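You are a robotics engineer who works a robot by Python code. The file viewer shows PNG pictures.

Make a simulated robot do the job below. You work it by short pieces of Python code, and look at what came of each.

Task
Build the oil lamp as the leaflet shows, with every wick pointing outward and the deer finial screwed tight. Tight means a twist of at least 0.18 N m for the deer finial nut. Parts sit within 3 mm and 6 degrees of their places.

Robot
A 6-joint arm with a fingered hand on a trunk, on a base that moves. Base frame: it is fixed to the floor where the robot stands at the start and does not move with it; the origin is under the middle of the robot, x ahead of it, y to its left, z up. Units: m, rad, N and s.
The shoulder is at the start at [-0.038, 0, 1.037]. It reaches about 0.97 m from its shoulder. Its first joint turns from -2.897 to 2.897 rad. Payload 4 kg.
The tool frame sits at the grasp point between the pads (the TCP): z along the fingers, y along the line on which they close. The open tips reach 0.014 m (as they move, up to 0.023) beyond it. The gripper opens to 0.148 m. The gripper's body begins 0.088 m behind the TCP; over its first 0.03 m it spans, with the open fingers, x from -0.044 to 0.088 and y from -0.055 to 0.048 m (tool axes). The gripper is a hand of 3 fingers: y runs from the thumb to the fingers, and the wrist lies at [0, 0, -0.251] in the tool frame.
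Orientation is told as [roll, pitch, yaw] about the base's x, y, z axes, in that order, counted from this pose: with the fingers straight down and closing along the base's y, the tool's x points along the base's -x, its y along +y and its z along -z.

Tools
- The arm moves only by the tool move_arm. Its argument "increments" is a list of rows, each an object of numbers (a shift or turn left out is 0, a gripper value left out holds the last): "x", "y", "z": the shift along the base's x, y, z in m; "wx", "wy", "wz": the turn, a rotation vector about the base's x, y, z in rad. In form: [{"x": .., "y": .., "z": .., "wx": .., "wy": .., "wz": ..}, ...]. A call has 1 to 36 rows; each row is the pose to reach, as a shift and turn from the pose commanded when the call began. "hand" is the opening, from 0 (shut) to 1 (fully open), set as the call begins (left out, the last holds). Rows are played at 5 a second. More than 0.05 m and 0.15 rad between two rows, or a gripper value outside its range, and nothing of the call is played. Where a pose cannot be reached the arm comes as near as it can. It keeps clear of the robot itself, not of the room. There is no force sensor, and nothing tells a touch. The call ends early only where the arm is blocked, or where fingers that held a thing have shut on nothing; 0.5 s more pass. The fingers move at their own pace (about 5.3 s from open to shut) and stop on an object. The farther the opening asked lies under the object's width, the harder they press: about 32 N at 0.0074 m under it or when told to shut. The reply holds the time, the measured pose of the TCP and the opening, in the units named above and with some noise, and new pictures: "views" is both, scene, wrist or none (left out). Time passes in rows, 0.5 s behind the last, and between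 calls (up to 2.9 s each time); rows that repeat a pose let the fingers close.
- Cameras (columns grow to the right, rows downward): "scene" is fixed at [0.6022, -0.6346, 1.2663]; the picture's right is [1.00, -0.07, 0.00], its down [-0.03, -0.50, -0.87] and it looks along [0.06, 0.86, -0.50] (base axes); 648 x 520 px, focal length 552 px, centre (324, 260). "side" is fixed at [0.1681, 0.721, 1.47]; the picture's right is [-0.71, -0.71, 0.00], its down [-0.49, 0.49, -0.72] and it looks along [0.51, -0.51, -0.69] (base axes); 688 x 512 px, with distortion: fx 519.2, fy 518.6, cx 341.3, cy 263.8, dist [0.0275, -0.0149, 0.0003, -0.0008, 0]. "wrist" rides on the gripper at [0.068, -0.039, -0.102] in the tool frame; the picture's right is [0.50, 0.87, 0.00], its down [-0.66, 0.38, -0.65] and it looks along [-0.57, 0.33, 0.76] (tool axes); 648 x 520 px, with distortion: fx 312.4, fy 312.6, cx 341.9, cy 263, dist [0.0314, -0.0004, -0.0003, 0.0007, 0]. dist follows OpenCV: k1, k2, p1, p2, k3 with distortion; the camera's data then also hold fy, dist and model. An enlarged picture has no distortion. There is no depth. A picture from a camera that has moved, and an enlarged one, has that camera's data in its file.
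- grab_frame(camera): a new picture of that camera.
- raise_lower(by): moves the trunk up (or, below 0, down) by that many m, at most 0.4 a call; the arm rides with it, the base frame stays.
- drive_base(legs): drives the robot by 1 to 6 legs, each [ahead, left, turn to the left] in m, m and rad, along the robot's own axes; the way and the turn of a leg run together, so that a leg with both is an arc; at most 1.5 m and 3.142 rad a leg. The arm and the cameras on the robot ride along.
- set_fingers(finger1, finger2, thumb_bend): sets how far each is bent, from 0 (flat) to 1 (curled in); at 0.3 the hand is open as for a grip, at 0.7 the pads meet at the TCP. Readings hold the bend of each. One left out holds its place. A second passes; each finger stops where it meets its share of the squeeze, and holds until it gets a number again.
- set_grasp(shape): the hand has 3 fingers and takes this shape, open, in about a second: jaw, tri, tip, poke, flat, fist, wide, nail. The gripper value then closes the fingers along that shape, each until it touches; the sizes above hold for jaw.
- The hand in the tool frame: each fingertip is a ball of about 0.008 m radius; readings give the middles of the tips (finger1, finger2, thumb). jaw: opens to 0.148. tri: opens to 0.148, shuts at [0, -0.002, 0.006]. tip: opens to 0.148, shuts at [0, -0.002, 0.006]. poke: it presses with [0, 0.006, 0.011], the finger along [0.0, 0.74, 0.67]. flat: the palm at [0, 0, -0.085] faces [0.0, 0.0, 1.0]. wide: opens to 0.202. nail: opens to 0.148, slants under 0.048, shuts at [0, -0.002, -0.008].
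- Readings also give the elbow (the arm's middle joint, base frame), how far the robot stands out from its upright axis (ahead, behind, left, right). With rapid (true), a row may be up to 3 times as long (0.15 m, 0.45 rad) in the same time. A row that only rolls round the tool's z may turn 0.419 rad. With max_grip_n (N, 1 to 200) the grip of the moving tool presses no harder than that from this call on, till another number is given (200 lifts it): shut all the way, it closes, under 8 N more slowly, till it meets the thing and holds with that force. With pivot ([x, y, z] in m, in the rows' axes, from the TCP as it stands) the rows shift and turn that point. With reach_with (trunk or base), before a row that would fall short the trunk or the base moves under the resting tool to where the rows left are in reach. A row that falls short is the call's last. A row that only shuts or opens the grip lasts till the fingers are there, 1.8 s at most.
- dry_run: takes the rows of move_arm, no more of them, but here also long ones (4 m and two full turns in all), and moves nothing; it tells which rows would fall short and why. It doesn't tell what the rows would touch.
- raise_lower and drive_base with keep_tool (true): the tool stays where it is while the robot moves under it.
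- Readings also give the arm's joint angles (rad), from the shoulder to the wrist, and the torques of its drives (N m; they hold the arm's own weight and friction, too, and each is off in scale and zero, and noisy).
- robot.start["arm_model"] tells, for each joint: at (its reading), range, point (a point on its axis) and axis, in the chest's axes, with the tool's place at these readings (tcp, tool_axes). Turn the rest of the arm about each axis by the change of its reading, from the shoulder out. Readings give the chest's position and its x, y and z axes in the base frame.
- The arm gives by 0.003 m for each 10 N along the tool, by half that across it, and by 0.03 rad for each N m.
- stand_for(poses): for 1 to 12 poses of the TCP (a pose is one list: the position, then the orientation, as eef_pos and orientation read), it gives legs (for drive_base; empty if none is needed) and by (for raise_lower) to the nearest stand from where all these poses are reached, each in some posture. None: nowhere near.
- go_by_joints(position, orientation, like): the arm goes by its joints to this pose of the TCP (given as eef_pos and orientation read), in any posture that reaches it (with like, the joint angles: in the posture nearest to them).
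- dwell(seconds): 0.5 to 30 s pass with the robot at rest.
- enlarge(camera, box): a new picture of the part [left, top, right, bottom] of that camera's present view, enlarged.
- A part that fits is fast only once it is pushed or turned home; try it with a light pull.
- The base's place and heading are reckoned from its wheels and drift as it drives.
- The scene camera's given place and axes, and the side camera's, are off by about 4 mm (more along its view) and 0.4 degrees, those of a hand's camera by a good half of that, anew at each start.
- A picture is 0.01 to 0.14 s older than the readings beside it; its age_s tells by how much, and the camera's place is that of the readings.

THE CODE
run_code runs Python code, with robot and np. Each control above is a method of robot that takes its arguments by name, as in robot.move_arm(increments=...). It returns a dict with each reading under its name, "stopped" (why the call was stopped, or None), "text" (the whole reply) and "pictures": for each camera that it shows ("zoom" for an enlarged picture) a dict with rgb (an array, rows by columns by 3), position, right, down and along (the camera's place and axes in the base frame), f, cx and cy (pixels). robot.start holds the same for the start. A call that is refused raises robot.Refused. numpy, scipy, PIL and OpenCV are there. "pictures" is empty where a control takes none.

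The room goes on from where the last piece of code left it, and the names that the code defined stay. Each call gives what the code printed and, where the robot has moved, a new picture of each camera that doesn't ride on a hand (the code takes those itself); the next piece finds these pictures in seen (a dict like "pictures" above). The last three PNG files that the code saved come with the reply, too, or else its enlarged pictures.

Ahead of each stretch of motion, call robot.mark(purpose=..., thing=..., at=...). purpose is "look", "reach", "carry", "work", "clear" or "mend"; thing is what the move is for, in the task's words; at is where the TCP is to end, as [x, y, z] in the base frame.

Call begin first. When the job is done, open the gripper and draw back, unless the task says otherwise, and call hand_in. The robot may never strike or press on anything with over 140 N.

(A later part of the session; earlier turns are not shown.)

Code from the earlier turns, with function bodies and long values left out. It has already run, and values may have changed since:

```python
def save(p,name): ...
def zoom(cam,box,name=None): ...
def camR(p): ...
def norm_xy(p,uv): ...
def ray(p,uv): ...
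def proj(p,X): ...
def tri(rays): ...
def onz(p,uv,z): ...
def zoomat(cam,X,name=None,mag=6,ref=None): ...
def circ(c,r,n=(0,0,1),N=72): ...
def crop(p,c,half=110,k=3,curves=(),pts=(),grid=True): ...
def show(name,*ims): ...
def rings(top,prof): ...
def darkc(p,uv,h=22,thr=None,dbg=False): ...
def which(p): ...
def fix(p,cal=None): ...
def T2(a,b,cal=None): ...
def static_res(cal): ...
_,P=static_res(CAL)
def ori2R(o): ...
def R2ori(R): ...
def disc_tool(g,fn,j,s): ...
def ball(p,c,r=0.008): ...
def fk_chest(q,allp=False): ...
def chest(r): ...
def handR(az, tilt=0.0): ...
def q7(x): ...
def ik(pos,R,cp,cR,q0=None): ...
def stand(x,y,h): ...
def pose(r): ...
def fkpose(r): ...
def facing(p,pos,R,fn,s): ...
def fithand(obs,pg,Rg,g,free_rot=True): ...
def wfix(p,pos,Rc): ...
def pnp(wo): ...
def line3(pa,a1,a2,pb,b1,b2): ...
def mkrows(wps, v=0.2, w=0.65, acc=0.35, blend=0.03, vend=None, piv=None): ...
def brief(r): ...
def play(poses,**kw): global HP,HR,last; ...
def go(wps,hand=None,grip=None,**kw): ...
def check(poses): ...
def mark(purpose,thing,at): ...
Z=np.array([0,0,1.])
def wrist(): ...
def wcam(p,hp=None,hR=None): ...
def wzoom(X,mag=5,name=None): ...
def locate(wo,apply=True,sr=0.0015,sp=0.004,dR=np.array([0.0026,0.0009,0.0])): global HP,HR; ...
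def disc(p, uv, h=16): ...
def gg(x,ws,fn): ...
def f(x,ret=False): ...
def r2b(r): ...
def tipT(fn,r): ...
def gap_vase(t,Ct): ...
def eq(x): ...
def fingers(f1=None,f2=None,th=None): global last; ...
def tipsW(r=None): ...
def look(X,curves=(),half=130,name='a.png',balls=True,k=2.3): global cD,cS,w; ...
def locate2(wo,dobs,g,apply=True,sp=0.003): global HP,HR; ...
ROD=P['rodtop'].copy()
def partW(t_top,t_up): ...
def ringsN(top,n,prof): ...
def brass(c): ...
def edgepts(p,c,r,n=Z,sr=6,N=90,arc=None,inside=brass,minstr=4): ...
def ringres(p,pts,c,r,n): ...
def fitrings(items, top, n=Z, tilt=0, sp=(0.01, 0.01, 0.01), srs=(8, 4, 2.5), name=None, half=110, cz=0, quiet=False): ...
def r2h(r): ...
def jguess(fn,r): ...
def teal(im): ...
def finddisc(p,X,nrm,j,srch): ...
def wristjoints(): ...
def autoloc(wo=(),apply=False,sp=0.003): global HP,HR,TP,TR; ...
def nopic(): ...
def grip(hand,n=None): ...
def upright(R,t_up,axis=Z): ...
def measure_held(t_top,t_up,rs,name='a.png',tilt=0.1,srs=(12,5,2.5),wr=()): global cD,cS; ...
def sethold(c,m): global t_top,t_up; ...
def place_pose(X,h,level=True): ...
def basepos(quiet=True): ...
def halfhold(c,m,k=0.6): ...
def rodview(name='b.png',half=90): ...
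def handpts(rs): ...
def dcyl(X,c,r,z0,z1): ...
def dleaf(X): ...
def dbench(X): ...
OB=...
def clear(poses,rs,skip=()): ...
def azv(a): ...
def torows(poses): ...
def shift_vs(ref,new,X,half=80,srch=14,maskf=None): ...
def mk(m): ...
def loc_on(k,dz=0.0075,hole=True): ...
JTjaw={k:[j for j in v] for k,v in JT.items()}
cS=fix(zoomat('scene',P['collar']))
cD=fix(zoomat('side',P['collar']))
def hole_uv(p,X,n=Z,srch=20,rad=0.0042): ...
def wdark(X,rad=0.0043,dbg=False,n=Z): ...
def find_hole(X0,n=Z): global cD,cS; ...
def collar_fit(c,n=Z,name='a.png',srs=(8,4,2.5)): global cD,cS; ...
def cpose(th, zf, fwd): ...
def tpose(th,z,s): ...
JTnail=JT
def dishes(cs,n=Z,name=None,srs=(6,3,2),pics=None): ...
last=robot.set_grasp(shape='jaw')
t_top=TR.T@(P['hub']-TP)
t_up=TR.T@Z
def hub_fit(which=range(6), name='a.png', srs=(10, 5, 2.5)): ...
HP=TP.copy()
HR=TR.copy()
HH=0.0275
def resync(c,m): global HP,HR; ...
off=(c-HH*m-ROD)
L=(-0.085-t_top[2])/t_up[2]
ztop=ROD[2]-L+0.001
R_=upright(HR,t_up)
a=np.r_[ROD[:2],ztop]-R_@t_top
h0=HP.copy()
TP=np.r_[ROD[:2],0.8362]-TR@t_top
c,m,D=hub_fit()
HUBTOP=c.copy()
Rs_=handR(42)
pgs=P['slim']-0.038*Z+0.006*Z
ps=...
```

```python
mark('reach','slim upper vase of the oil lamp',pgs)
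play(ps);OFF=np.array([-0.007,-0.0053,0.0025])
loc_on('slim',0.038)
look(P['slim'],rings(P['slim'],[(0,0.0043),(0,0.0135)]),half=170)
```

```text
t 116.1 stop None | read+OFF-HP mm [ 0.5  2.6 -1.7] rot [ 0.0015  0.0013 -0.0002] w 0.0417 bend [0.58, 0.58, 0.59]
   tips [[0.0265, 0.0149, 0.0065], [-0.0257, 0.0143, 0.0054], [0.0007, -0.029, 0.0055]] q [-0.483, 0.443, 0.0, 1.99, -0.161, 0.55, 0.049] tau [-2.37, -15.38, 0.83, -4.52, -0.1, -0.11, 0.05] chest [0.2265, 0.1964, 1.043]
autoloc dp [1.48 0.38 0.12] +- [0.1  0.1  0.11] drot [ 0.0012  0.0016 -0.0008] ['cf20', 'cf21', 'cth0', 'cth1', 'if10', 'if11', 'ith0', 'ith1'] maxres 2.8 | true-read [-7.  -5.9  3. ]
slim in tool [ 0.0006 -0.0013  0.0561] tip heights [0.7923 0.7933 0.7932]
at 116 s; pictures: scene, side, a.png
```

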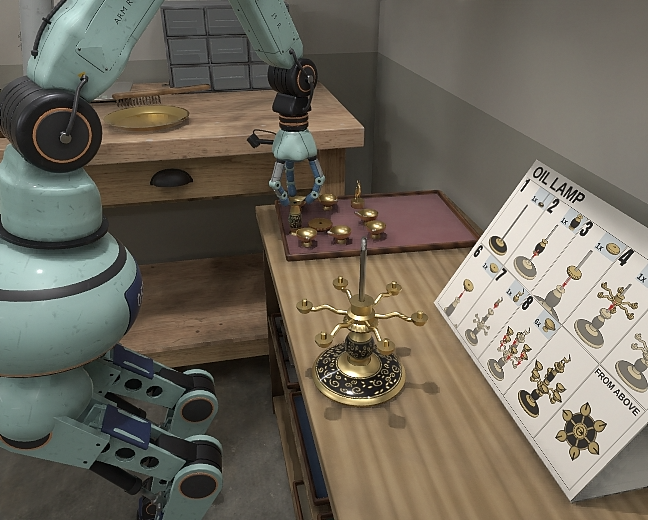

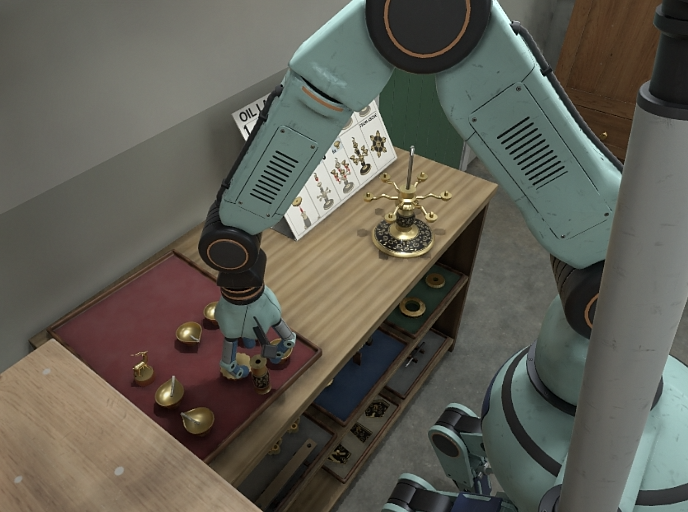

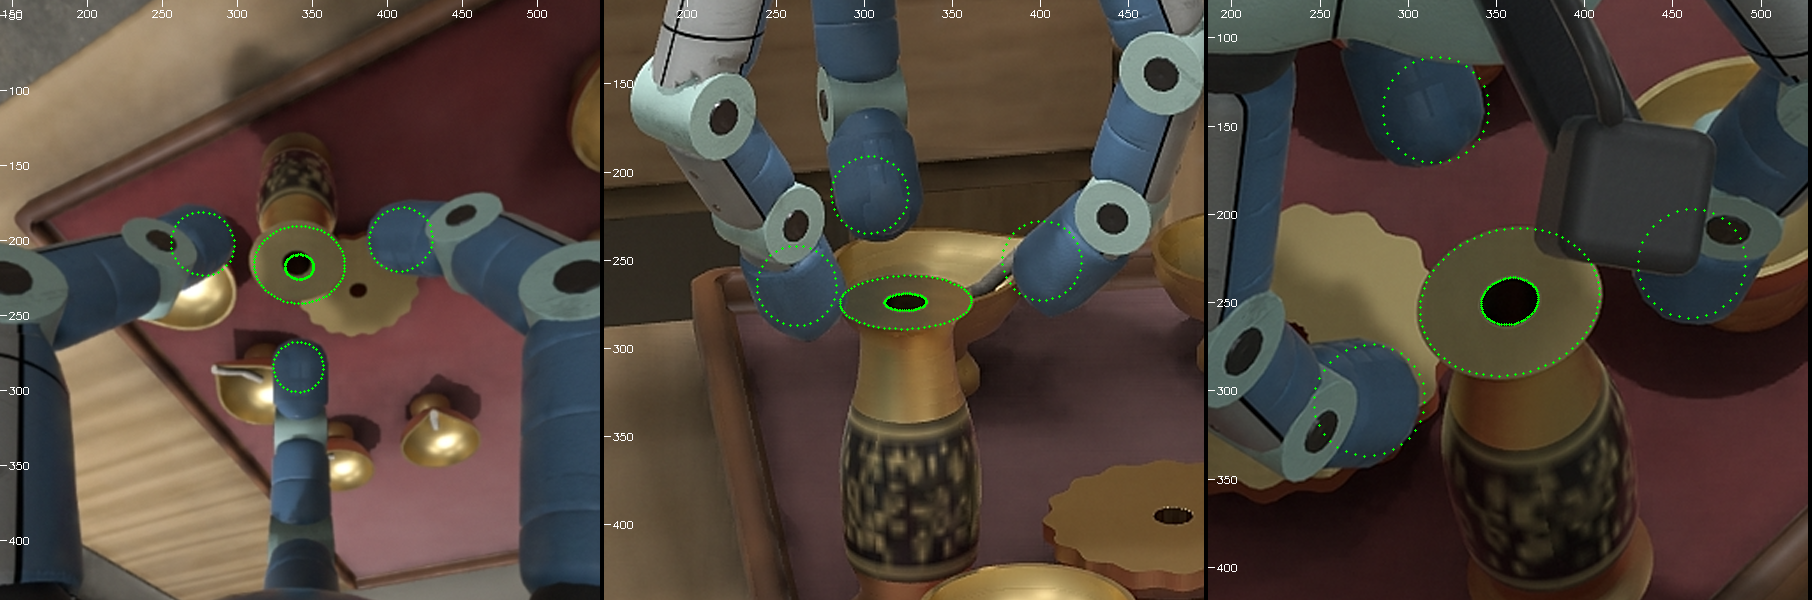

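```python
HP=HP+0.8*(TP-HP);pgs=P['slim']-0.041*Z+0.006*Z
go([(np.r_[pgs[:2],HP[2]-0.012],None),(pgs,None)],v=0.1,vend=0.1,blend=0.005)
loc_on('slim',0.041)
assert np.linalg.norm((TP-HP)[:2])<0.002
grip(0,20);print([round(float(np.hypot(*t[:2])),4) for t in last['fingertips']])
HP=TP.copy();sethold(P['slim'],Z);HS=0.0712;del OB['slim']
mark('carry','slim upper vase of the oil lamp',np.r_[ROD[:2],0.873])
go([(HP+0.04*Z,None)],v=0.08,acc=0.12)
SR=[(0,0.0136,None),(-HS,0.0146,(0,1))]
c,m=measure_held(t_top,t_up,SR)
```

```text
t 117.6 stop None | read+OFF-HP mm [-0.8 -1.9 -0.5] rot [ 0.0007 -0.0007 -0.0002] w 0.0417 bend [0.58, 0.58, 0.59]
   tips [[0.0265, 0.0149, 0.0065], [-0.0257, 0.0143, 0.0054], [0.0007, -0.029, 0.0055]] q [-0.471, 0.557, 0.0, 1.997, -0.197, 0.431, 0.079] tau [-2.1, -16.41, 0.76, -3.74, -0.05, -0.1, 0.0] chest [0.2266, 0.1965, 1.043]
autoloc dp [-0.78 -2.34  0.36] +- [0.1  0.11 0.11] drot [ 0.0006 -0.0004 -0.0009] ['cf20', 'cf21', 'cth0', 'cth1', 'if10', 'if11', 'ith0'] maxres 1.2 | true-read [-7.  -5.7  3.4]
slim in tool [0.0012 0.0021 0.0064] tip heights [0.7395 0.7406 0.7404]
Traceback (most recent call last):
  File "code89", line 5, in <module>
    assert np.linalg.norm((TP-HP)[:2])<0.002
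           ^^^^^^^^^^^^^^^^^^^^^^^^^^^^^^^^^
AssertionError
at 118 s; pictures: scene, side, 515_zoom.png, 517_zoom.png, 518_zoom.png
```

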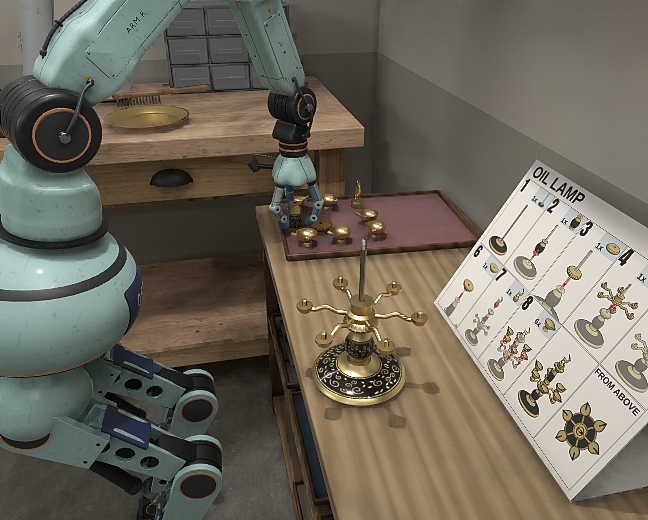

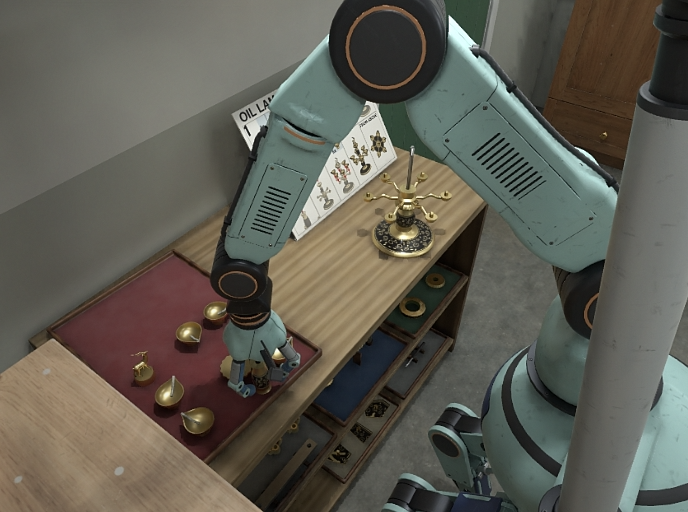

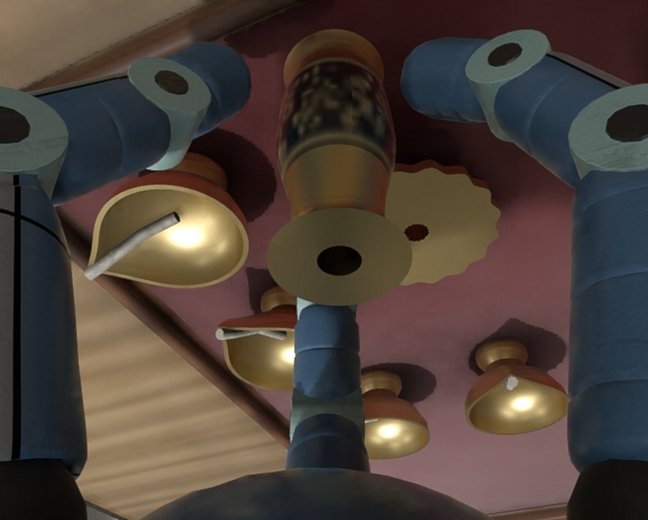

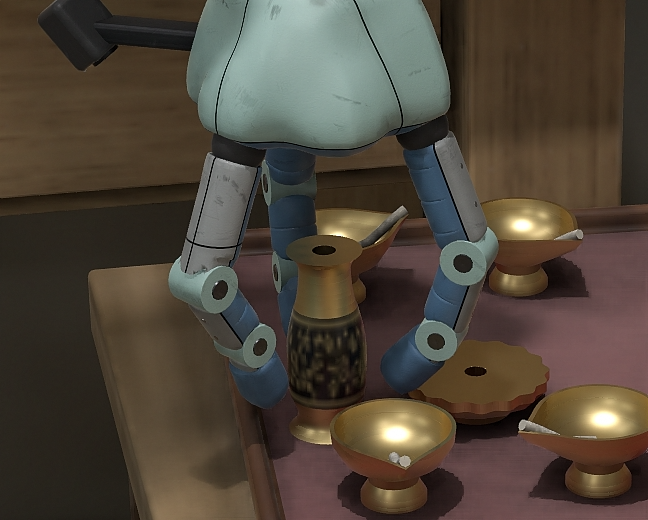

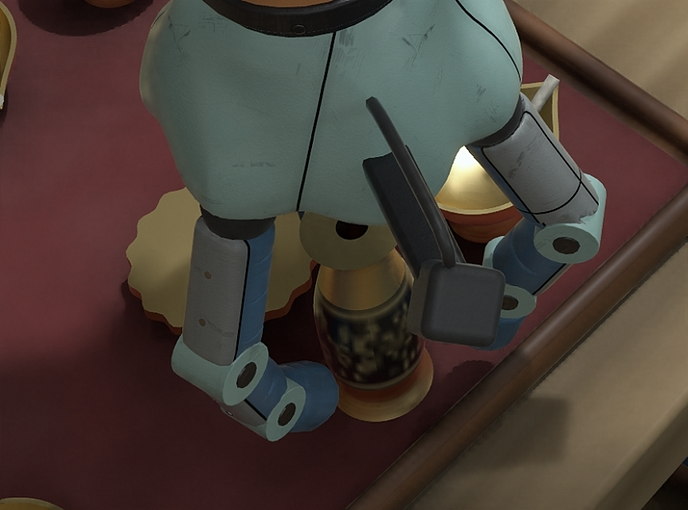

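```python
HP=HP+0.8*(TP-HP)
go([(pgs,None)],v=0.02,acc=0.06)
loc_on('slim',0.041)
grip(0,20);print([round(float(np.hypot(*t[:2])),4) for t in last['fingertips']])
HP=TP.copy();sethold(P['slim'],Z);HS=0.0712;del OB['slim']
mark('carry','slim upper vase of the oil lamp',np.r_[ROD[:2],0.873])
go([(HP+0.04*Z,None)],v=0.08,acc=0.12)
SR=[(0,0.0136,None),(-HS,0.0146,(0,1))]
c,m=measure_held(t_top,t_up,SR)
```

```text
t 118.3 stop None | read+OFF-HP mm [-1.3 -0.  -1. ] rot [0.0022 0.002  0.0008] w 0.0417 bend [0.58, 0.58, 0.59]
   tips [[0.0265, 0.0149, 0.0065], [-0.0257, 0.0143, 0.0054], [0.0007, -0.029, 0.0055]] q [-0.476, 0.562, 0.0, 1.995, -0.199, 0.429, 0.086] tau [-2.52, -16.46, 0.8, -3.77, -0.17, -0.07, 0.02] chest [0.2265, 0.1965, 1.043]
autoloc dp [-1.65 -0.34 -1.  ] +- [0.11 0.11 0.12] drot [ 0.0023  0.0022 -0.0001] ['cf20', 'cf21', 'cth0', 'cth1', 'if10', 'if11', 'ith0'] maxres 1.1 | true-read [-7.4 -5.6  2.5]
slim in tool [-0.0009  0.0015  0.005 ] tip heights [0.7382 0.7391 0.7391]
t 119.5 stop None | read+OFF-HP mm [-1.2 -0.1 -1.3] rot [ 0.0007  0.0007 -0.0022] w 0.0229 bend [0.64, 0.64, 0.64]
   tips [[0.0154, 0.0093, 0.0056], [-0.0172, 0.0094, 0.0061], [0.0001, -0.0193, 0.0066]] q [-0.476, 0.562, 0.0, 1.995, -0.199, 0.429, 0.086] tau [-2.33, -16.21, 0.45, -4.2, -0.15, -0.08, 0.0] chest [0.2267, 0.1966, 1.043]
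[0.018, 0.0196, 0.0193]
t 121.2 stop None | read+OFF-HP mm [1.1 1.7 1.6] rot [ 0.0007  0.0007 -0.0022] w 0.023 bend [0.65, 0.64, 0.64]
   tips [[0.0154, 0.0093, 0.0056], [-0.0172, 0.0094, 0.0061], [0.0001, -0.0175, 0.0056]] q [-0.485, 0.469, 0.0, 1.995, -0.169, 0.52, 0.059] tau [-2.71, -15.61, 0.84, -5.06, -0.07, 0.15, 0.06] chest [0.2266, 0.1965, 1.043]
fit [0.6131 0.4705 0.8222] d mm [1.0141 0.6448 1.6376] axis [ 0.0169 -0.0061  0.9998] inl [(60, 83), (13, 45), (30, 35), (39, 40)]
at 121 s; pictures: scene, side, a.png
```

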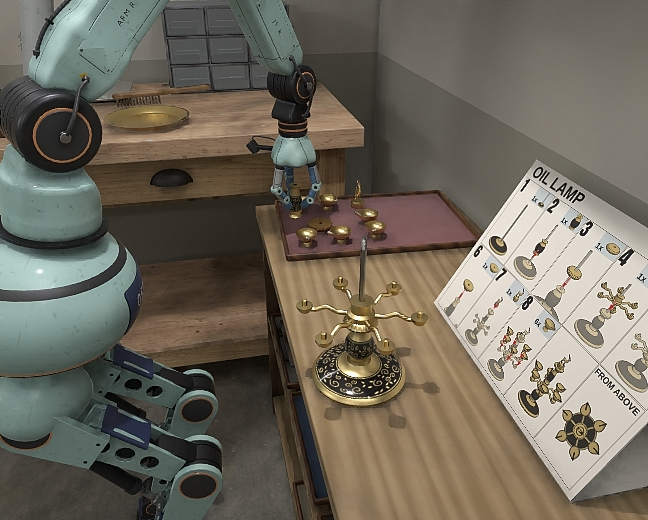

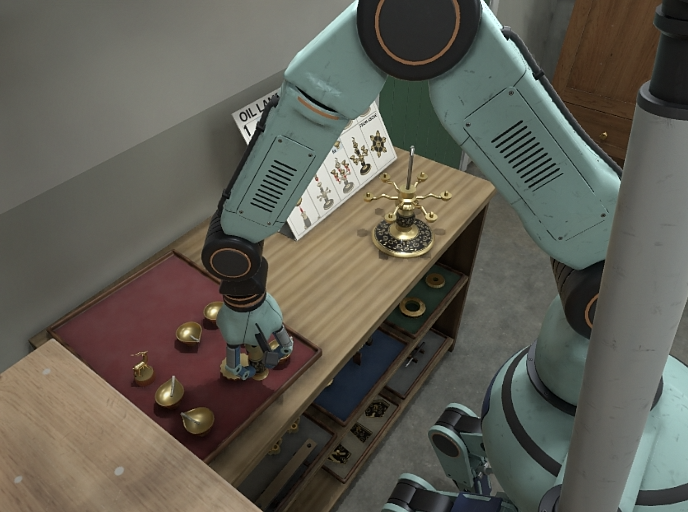

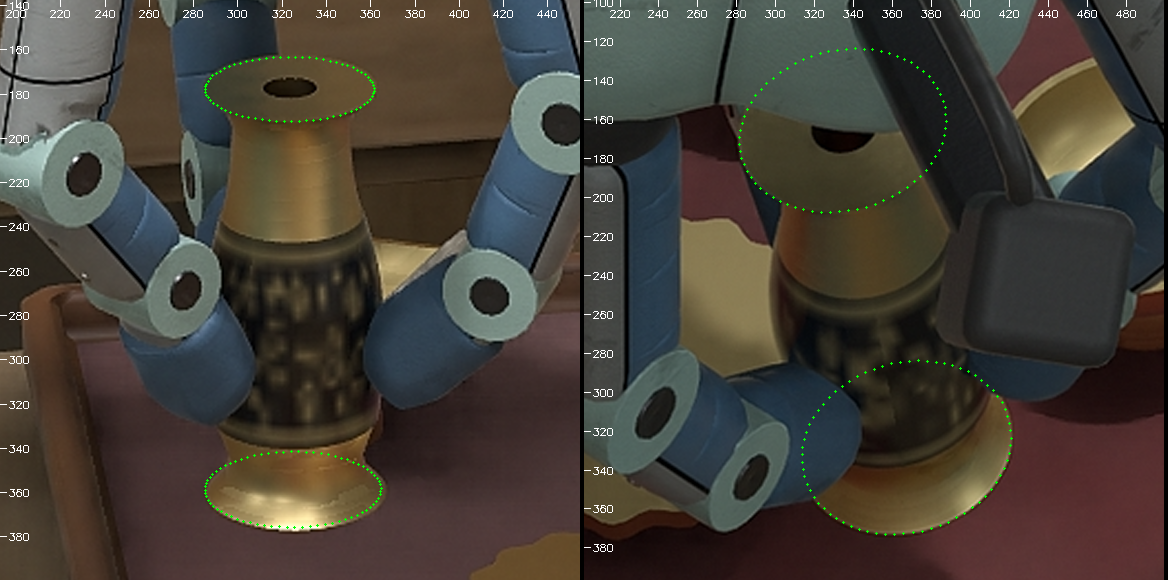

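```python
HS=0.0718;SR=[(0,0.0136,None),(-HS,0.0146,(0,1))]
c,m=fitrings([(p,dz,r,arc) for p in (cS,cD) for dz,r,arc in SR],c,m,tilt=0.1,srs=(4,2.5))
autoloc();HP=TP.copy();sethold(c,m)
ph,Rl=place_pose(ROD+0.005*Z+[0,-0.0012,0],HS)
ps=mkrows([(HP+[0.003,-0.03,0.11],Rl),(ph+[-0.02,0.12,0.03],Rl),(ph+0.025*Z,Rl),(ph,Rl)],v=0.21,blend=0.06,vend=0.12,acc=0.25);check(ps);clear(ps,0.019)
play(ps);OFF=np.array([-0.008,-0.0037,0.0012])
c,m=measure_held(t_top,t_up,SR);print('bottom-rod mm',(c-HS*m-ROD)*1000)
```

```text
fit [0.6132 0.4705 0.8223] d mm [0.0831 0.004  0.0844] axis [ 0.0127 -0.0048  0.9999] inl [(70, 87), (45, 45), (32, 35), (36, 40)]
autoloc dp [1.21 1.07 1.29] +- [0.1  0.12 0.12] drot [ 0.0006  0.0011 -0.0026] ['cf20', 'cf21', 'cth0', 'cth1', 'if10', 'if11', 'ith0'] maxres 0.8 | true-read [-6.8 -5.9  2.2]
21 rows; qmin [-0.4858  0.0033  1.7261 -0.1712  0.5299 -1.2561  0.    ] qmax [0.6329 0.4565 2.0766 0.1293 1.0679 0.0602 0.    ]
clear mm {'rod': (28, 20, 0)}
t 125.8 stop None | read+OFF-HP mm [ 0.4 -2.2  0.4] rot [-0.002   0.0039 -0.0013] w 0.0223 bend [0.65, 0.63, 0.64]
   tips [[0.0154, 0.0097, 0.006], [-0.0182, 0.0096, 0.0058], [0.0001, -0.0175, 0.0056]] q [0.637, 0.223, 0.0, 1.74, 0.127, 1.023, -1.258] tau [0.49, -14.52, 0.71, -6.55, -0.11, -0.1, 0.03] chest [0.2266, 0.1965, 1.043]
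fit [ 0.6973 -0.0013  1.0122] d mm [ 0.5531 -1.3368 -0.4188] axis [ 0.0176 -0.0023  0.9998] inl [(60, 82), (32, 41), (54, 61), (39, 45)]
bottom-rod mm [-0.7072 -2.374   4.5924]
at 126 s; pictures: scene, side, a.png
```

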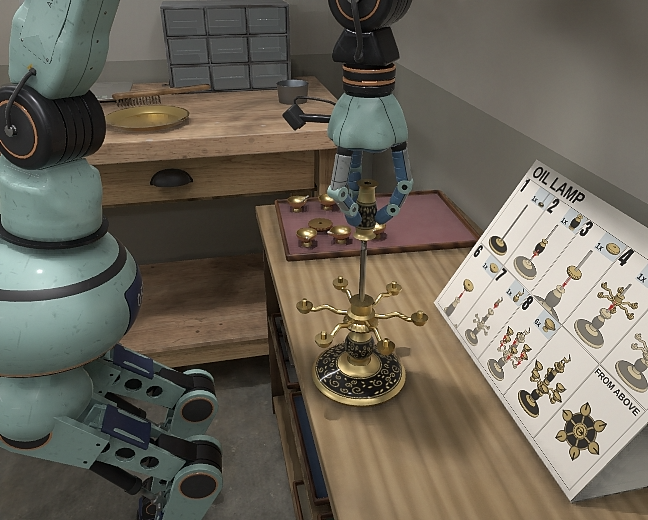

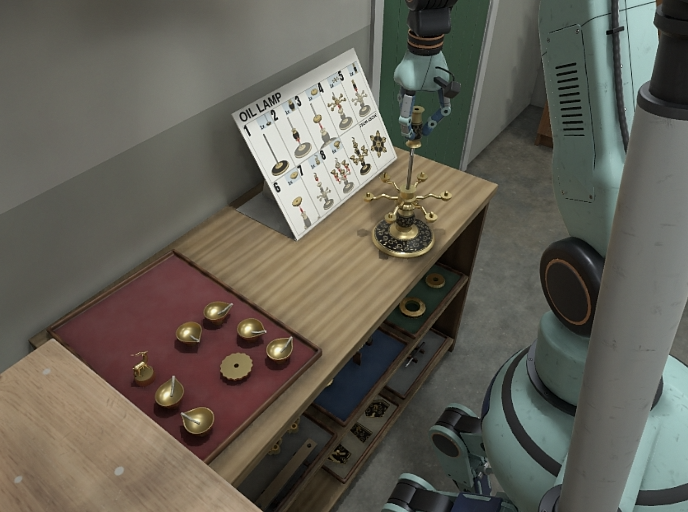

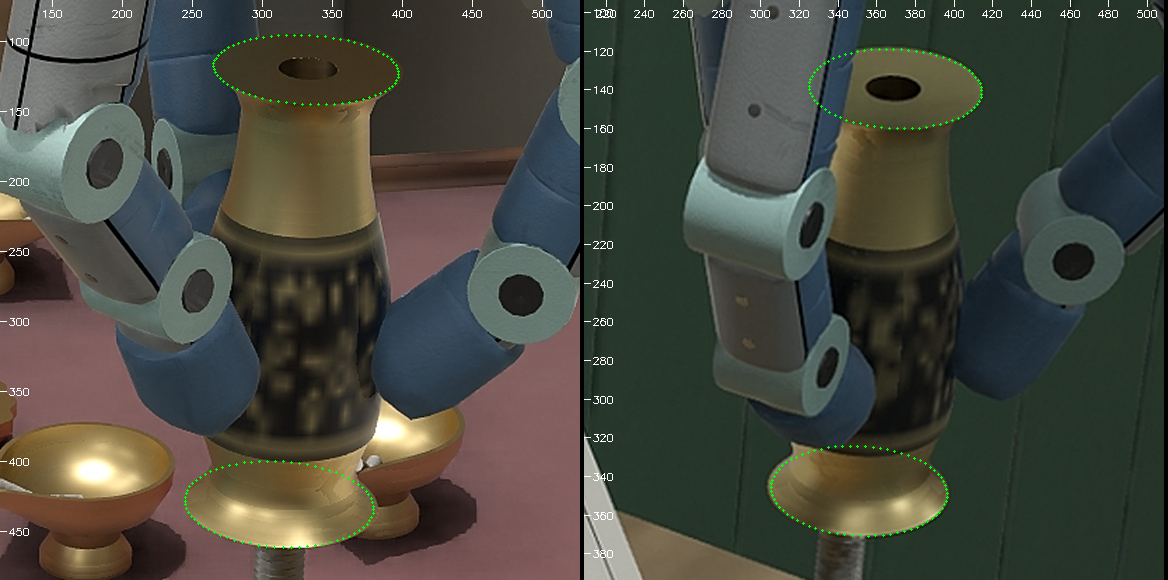

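```python
SR=[(0,0.0137,None),(-HS,0.0148,(0,1))]
c,m=fitrings([(p,dz,r,arc) for p in (cS,cD) for dz,r,arc in SR+[(0,0.0043,None)]],c,m,tilt=0.1,srs=(3,2.5))
sethold(c,m)
a,R_=place_pose(ROD+0.0015*Z+[0,-0.0003,0],HS)
go([(a,R_)],v=0.03,acc=0.05)
c,m=measure_held(t_top,t_up,SR,srs=(8,4,2.5));print('bottom-rod mm',(c-HS*m-ROD)*1000)
```

```text
fit [ 0.6976 -0.0012  1.0122] d mm [ 0.281   0.135  -0.0146] axis [0.0174 0.0002 0.9998] inl [(69, 89), (41, 44), (81, 82), (59, 61), (45, 45), (90, 90)]
t 126.6 stop None | read+OFF-HP mm [-1.1 -1.  -0.8] rot [-0.0026  0.0007 -0.001 ] w 0.0223 bend [0.65, 0.63, 0.64]
   tips [[0.0154, 0.0097, 0.006], [-0.0182, 0.0096, 0.0058], [0.0001, -0.0175, 0.0056]] q [0.634, 0.209, 0.0, 1.77, 0.14, 0.986, -1.265] tau [1.09, -14.43, 0.68, -6.72, 0.01, -0.18, 0.0] chest [0.2266, 0.1965, 1.043]
fit [0.6966 0.0018 1.0094] d mm [-0.1369  0.8853  0.2431] axis [-0.0041 -0.      1.    ] inl [(65, 88), (42, 43), (59, 60), (45, 45)]
bottom-rod mm [0.1607 0.5864 1.7438]
at 127 s; pictures: scene, side, a.png
```

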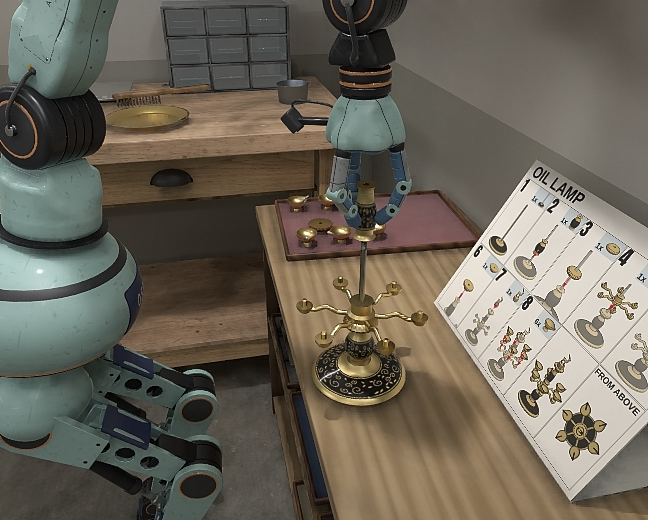

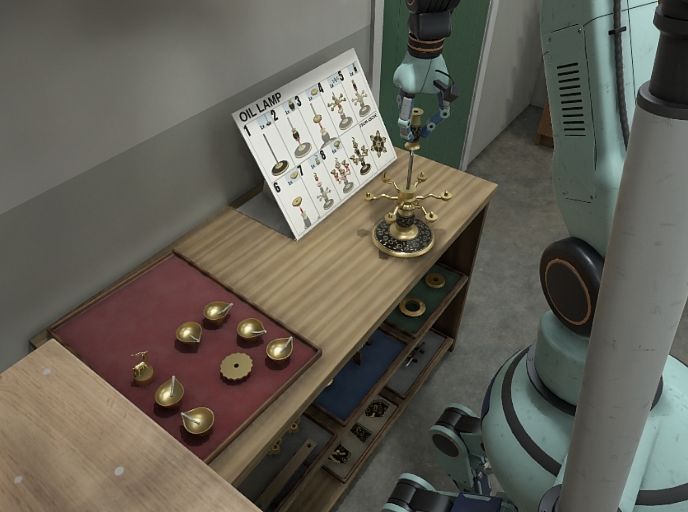

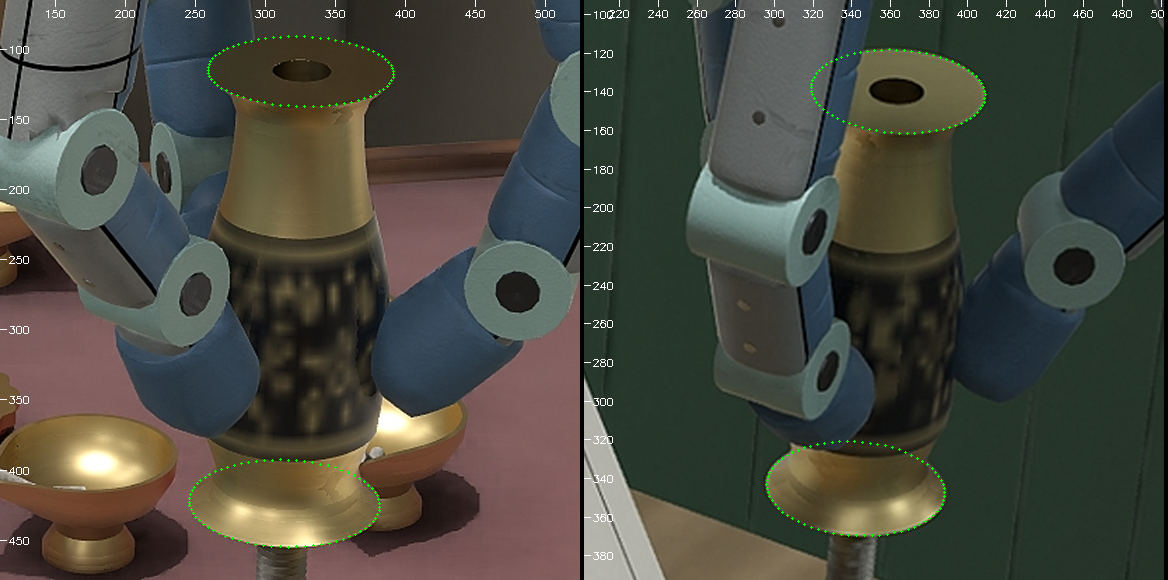

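```python
sethold(c,m);off=c-HS*m-ROD;a=HP-np.array([0.0003,0.0003,off[2]])
play([(a+dz*Z,HR) for dz in (0.001,0.0,-0.0013,-0.003,-0.0055,-0.009)])
c,m=measure_held(t_top,t_up,SR,srs=(8,4,2.5));off=c-HS*m-ROD;print('bottom-rod mm',off*1000)
assert off[2]<-0.0075 and m[2]>0.9997
halfhold(c,m,0.5)
a,R_=place_pose(np.r_[ROD[:2],HUBTOP[2]+0.0002],HS)
go([(np.r_[a[:2],HP[2]-0.008],R_),(a,R_)],v=0.06,acc=0.1,vend=0.05,blend=0.004)
c,m=measure_held(t_top,t_up,SR,srs=(6,4,2.5));print('bottom-seat mm',(c-HS*m-HUBTOP)*1000)
```

```text
t 128.2 stop None | read+OFF-HP mm [-0.8 -2.  -0.7] rot [ 0.0003  0.0006 -0.002 ] w 0.0225 bend [0.65, 0.63, 0.64]
   tips [[0.0154, 0.0097, 0.006], [-0.0182, 0.0096, 0.0058], [0.0001, -0.0175, 0.0056]] q [0.635, 0.225, 0.0, 1.785, 0.143, 0.958, -1.271] tau [0.76, -14.31, 0.74, -6.45, -0.11, -0.09, 0.03] chest [0.2266, 0.1964, 1.043]
fit [0.6957 0.001  0.9979] d mm [-0.5869 -0.469  -0.6857] axis [-0.0083  0.0028  1.    ] inl [(64, 85), (45, 45), (58, 60), (44, 44)]
bottom-rod mm [-0.4252 -0.385  -9.6836]
t 131.1 stop None | read+OFF-HP mm [-0.7 -1.  -1.8] rot [-0.0015  0.0008 -0.0011] w 0.0231 bend [0.65, 0.63, 0.64]
   tips [[0.0159, 0.0099, 0.0056], [-0.0182, 0.0096, 0.0058], [0.0001, -0.0175, 0.0056]] q [0.611, 0.361, 0.0, 1.866, 0.162, 0.747, -1.285] tau [0.5, -14.46, 0.93, -5.9, -0.11, -0.04, 0.06] chest [0.2265, 0.1965, 1.043]
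fit [0.6965 0.0016 0.9084] d mm [-0.2181  0.3407 -0.3616] axis [0.0022 0.0028 1.    ] inl [(54, 81), (45, 45), (44, 48), (44, 44)]
bottom-seat mm [-0.5675 -0.0901 -0.1612]
at 131 s; pictures: scene, side, a.png
```

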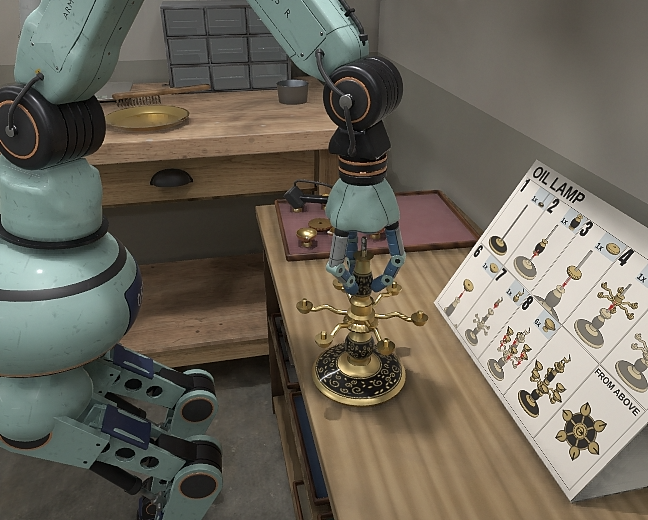

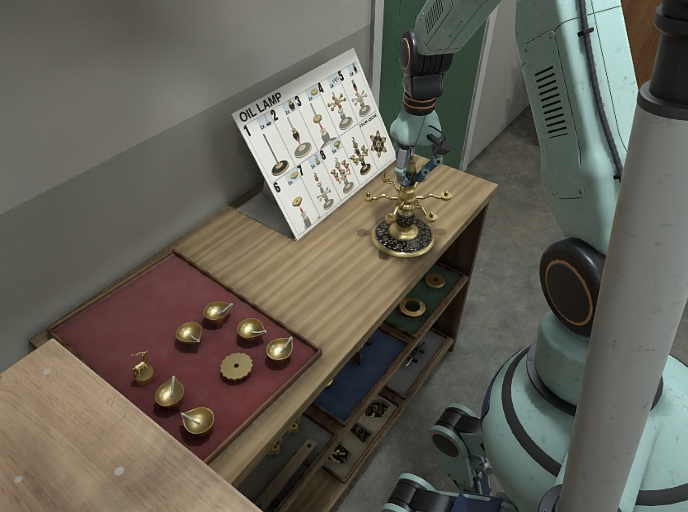

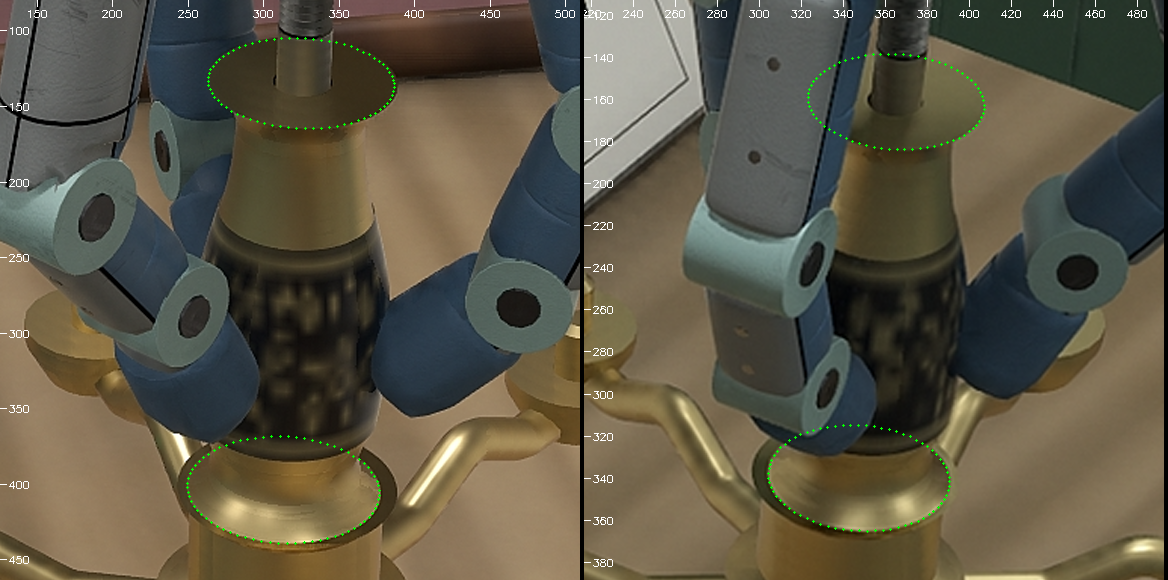

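```python
import inspect
capS=fix(zoomat('scene',P['cap']));capD=fix(zoomat('side',P['cap']))
deS=fix(zoomat('scene',P['deer']+0.02*Z));deD=fix(zoomat('side',P['deer']+0.02*Z))
show('a.png',crop(capS,P['cap'],140,2.3),crop(capD,P['cap'],140,2.3))
show('b.png',crop(deS,P['deer']+0.02*Z,150,2.3),crop(deD,P['deer']+0.02*Z,150,2.3))
a=robot.grab_frame(camera='scene')['pictures']['scene'];b=robot.grab_frame(camera='side')['pictures']['side']
show('c.png',a['rgb'],b['rgb'])
```

```text
at 131 s; pictures: a.png, b.png, c.png
```

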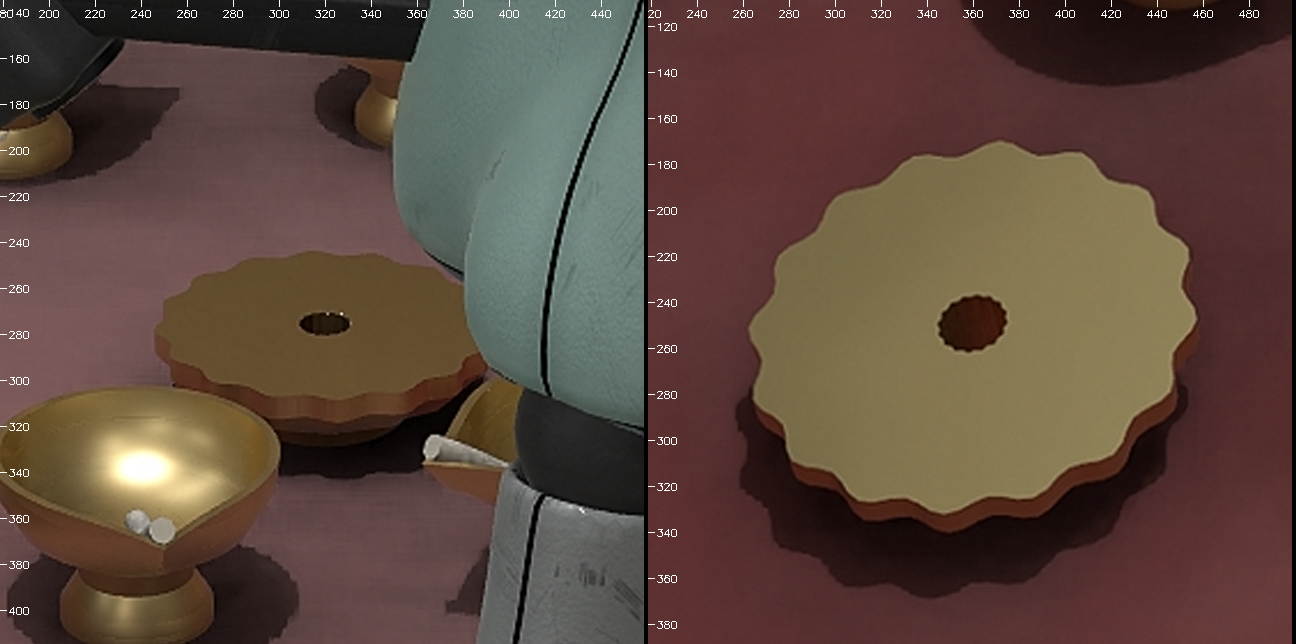

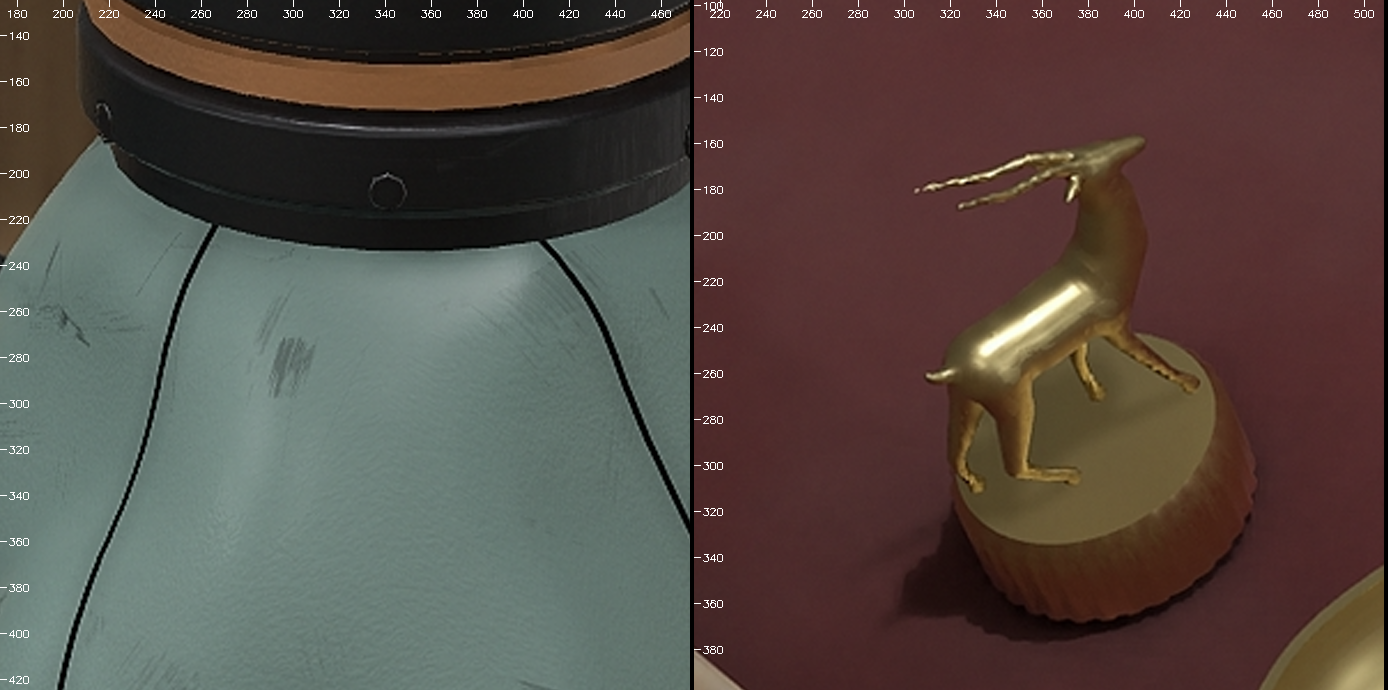

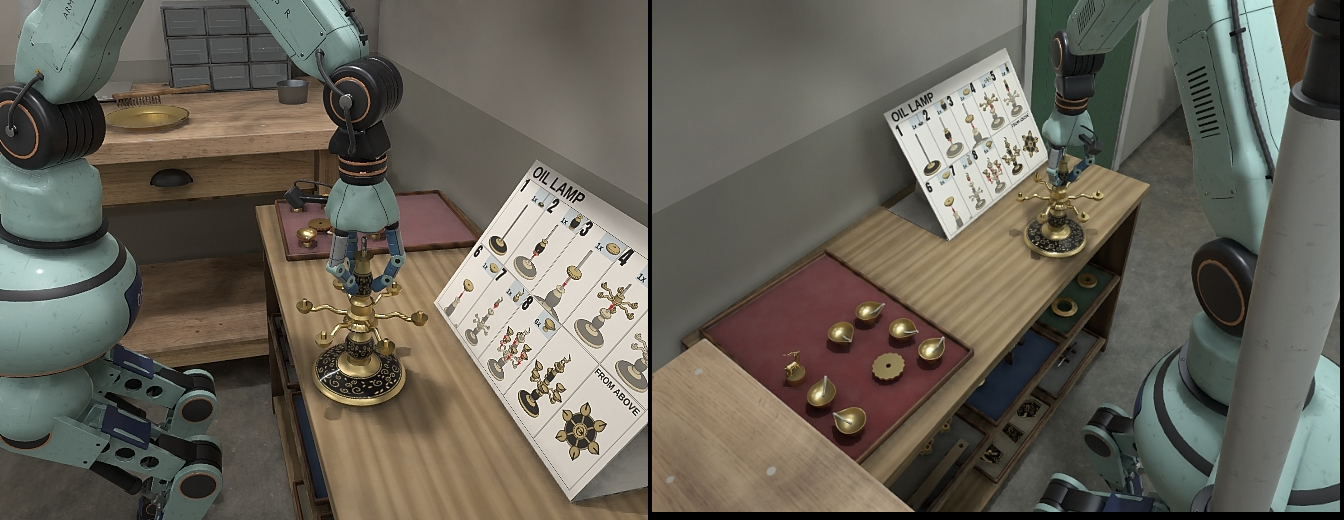

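```python
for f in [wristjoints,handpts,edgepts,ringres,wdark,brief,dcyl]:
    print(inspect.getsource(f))
print(JTjaw);print(JTnail)
nopic()
```

```text
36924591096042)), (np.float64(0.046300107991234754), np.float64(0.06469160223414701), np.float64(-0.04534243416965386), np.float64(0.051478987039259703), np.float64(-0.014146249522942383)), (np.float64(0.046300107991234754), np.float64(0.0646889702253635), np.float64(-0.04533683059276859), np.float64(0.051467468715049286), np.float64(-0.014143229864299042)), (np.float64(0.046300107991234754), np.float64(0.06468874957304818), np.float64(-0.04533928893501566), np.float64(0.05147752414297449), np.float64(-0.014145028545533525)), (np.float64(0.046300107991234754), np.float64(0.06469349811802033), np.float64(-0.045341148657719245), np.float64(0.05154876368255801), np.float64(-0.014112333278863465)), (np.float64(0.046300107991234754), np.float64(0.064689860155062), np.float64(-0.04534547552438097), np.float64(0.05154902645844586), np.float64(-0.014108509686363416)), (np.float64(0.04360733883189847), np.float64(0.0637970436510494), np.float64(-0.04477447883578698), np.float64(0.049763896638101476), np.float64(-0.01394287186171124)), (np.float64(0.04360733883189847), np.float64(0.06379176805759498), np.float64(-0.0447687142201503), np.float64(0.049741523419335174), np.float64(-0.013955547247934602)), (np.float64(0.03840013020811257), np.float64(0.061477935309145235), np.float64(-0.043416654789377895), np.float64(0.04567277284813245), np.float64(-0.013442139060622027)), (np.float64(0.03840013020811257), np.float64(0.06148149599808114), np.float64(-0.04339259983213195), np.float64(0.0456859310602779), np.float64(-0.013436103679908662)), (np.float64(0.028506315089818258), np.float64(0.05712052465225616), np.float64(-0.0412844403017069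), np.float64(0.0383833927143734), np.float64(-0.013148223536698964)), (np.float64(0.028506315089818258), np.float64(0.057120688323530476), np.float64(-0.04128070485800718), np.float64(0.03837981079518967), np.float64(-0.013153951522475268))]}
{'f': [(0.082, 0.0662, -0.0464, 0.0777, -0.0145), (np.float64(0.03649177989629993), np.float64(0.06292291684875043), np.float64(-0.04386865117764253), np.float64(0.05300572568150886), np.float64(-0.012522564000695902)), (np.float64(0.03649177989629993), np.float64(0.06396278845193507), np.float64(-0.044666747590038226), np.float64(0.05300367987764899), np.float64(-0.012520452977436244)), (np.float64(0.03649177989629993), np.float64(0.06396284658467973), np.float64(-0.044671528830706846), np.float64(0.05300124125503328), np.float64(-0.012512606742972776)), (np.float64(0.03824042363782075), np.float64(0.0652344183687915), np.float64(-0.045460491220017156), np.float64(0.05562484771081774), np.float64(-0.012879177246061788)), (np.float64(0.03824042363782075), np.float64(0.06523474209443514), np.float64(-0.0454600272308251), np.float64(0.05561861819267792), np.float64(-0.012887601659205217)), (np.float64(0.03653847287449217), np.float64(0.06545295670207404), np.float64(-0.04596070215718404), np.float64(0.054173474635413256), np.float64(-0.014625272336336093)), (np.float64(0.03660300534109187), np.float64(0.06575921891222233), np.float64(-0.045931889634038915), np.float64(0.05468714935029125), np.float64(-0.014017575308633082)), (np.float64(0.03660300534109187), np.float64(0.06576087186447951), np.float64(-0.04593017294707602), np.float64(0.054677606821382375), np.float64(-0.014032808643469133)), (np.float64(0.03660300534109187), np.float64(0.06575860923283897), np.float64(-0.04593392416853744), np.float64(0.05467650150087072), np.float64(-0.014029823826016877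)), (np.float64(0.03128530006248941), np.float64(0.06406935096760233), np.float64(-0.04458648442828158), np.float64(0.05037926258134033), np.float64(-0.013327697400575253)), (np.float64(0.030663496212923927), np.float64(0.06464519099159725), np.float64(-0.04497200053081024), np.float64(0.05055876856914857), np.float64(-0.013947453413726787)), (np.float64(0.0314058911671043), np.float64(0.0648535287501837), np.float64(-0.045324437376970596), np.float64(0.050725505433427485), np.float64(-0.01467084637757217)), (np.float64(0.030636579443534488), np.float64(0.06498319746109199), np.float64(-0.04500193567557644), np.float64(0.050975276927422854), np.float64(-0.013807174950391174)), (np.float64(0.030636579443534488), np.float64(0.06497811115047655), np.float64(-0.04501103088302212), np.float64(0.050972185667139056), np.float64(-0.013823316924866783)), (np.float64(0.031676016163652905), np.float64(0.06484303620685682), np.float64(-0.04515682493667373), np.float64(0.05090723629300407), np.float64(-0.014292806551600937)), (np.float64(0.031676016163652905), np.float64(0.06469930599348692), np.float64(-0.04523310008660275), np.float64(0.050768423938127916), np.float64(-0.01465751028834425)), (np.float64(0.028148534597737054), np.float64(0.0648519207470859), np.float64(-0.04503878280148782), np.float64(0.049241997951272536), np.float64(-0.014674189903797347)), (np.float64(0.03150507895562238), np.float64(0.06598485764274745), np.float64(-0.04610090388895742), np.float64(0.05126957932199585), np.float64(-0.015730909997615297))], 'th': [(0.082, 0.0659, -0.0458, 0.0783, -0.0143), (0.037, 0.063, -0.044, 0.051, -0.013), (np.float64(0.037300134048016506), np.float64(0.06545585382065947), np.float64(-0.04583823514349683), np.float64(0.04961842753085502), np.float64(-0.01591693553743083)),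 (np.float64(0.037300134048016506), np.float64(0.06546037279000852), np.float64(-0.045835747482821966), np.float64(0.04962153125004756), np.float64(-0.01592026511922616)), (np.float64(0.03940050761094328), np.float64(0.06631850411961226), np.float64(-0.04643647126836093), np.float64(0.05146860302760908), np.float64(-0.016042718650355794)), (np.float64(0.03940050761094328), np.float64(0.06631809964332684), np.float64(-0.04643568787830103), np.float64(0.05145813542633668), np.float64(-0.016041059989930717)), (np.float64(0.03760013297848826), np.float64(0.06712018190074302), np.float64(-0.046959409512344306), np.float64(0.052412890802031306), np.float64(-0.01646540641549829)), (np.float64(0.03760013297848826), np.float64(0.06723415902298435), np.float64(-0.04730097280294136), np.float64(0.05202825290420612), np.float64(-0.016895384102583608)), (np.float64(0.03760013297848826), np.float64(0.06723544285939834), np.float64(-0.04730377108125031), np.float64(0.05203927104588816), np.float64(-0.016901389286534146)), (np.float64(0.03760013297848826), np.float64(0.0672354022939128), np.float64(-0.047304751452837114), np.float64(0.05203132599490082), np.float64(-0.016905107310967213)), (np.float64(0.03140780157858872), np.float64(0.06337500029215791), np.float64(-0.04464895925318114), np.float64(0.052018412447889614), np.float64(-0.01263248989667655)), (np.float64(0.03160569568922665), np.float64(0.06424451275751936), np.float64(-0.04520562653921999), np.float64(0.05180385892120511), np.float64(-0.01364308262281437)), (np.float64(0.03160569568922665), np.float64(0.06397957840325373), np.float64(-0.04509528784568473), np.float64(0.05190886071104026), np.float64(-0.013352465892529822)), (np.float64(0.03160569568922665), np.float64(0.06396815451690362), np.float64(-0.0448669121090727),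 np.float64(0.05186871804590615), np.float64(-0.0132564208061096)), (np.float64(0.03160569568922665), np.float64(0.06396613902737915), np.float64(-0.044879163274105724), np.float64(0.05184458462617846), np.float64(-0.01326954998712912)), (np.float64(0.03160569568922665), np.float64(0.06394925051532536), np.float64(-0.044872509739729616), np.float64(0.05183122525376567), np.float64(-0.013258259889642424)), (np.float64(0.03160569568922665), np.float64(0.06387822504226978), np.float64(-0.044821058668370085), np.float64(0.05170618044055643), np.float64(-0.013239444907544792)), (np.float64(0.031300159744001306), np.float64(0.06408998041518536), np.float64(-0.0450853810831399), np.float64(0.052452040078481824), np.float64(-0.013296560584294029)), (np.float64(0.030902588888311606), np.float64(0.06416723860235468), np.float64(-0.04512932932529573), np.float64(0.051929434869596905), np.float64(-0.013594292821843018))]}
at 131 s; pictures: a.png
```

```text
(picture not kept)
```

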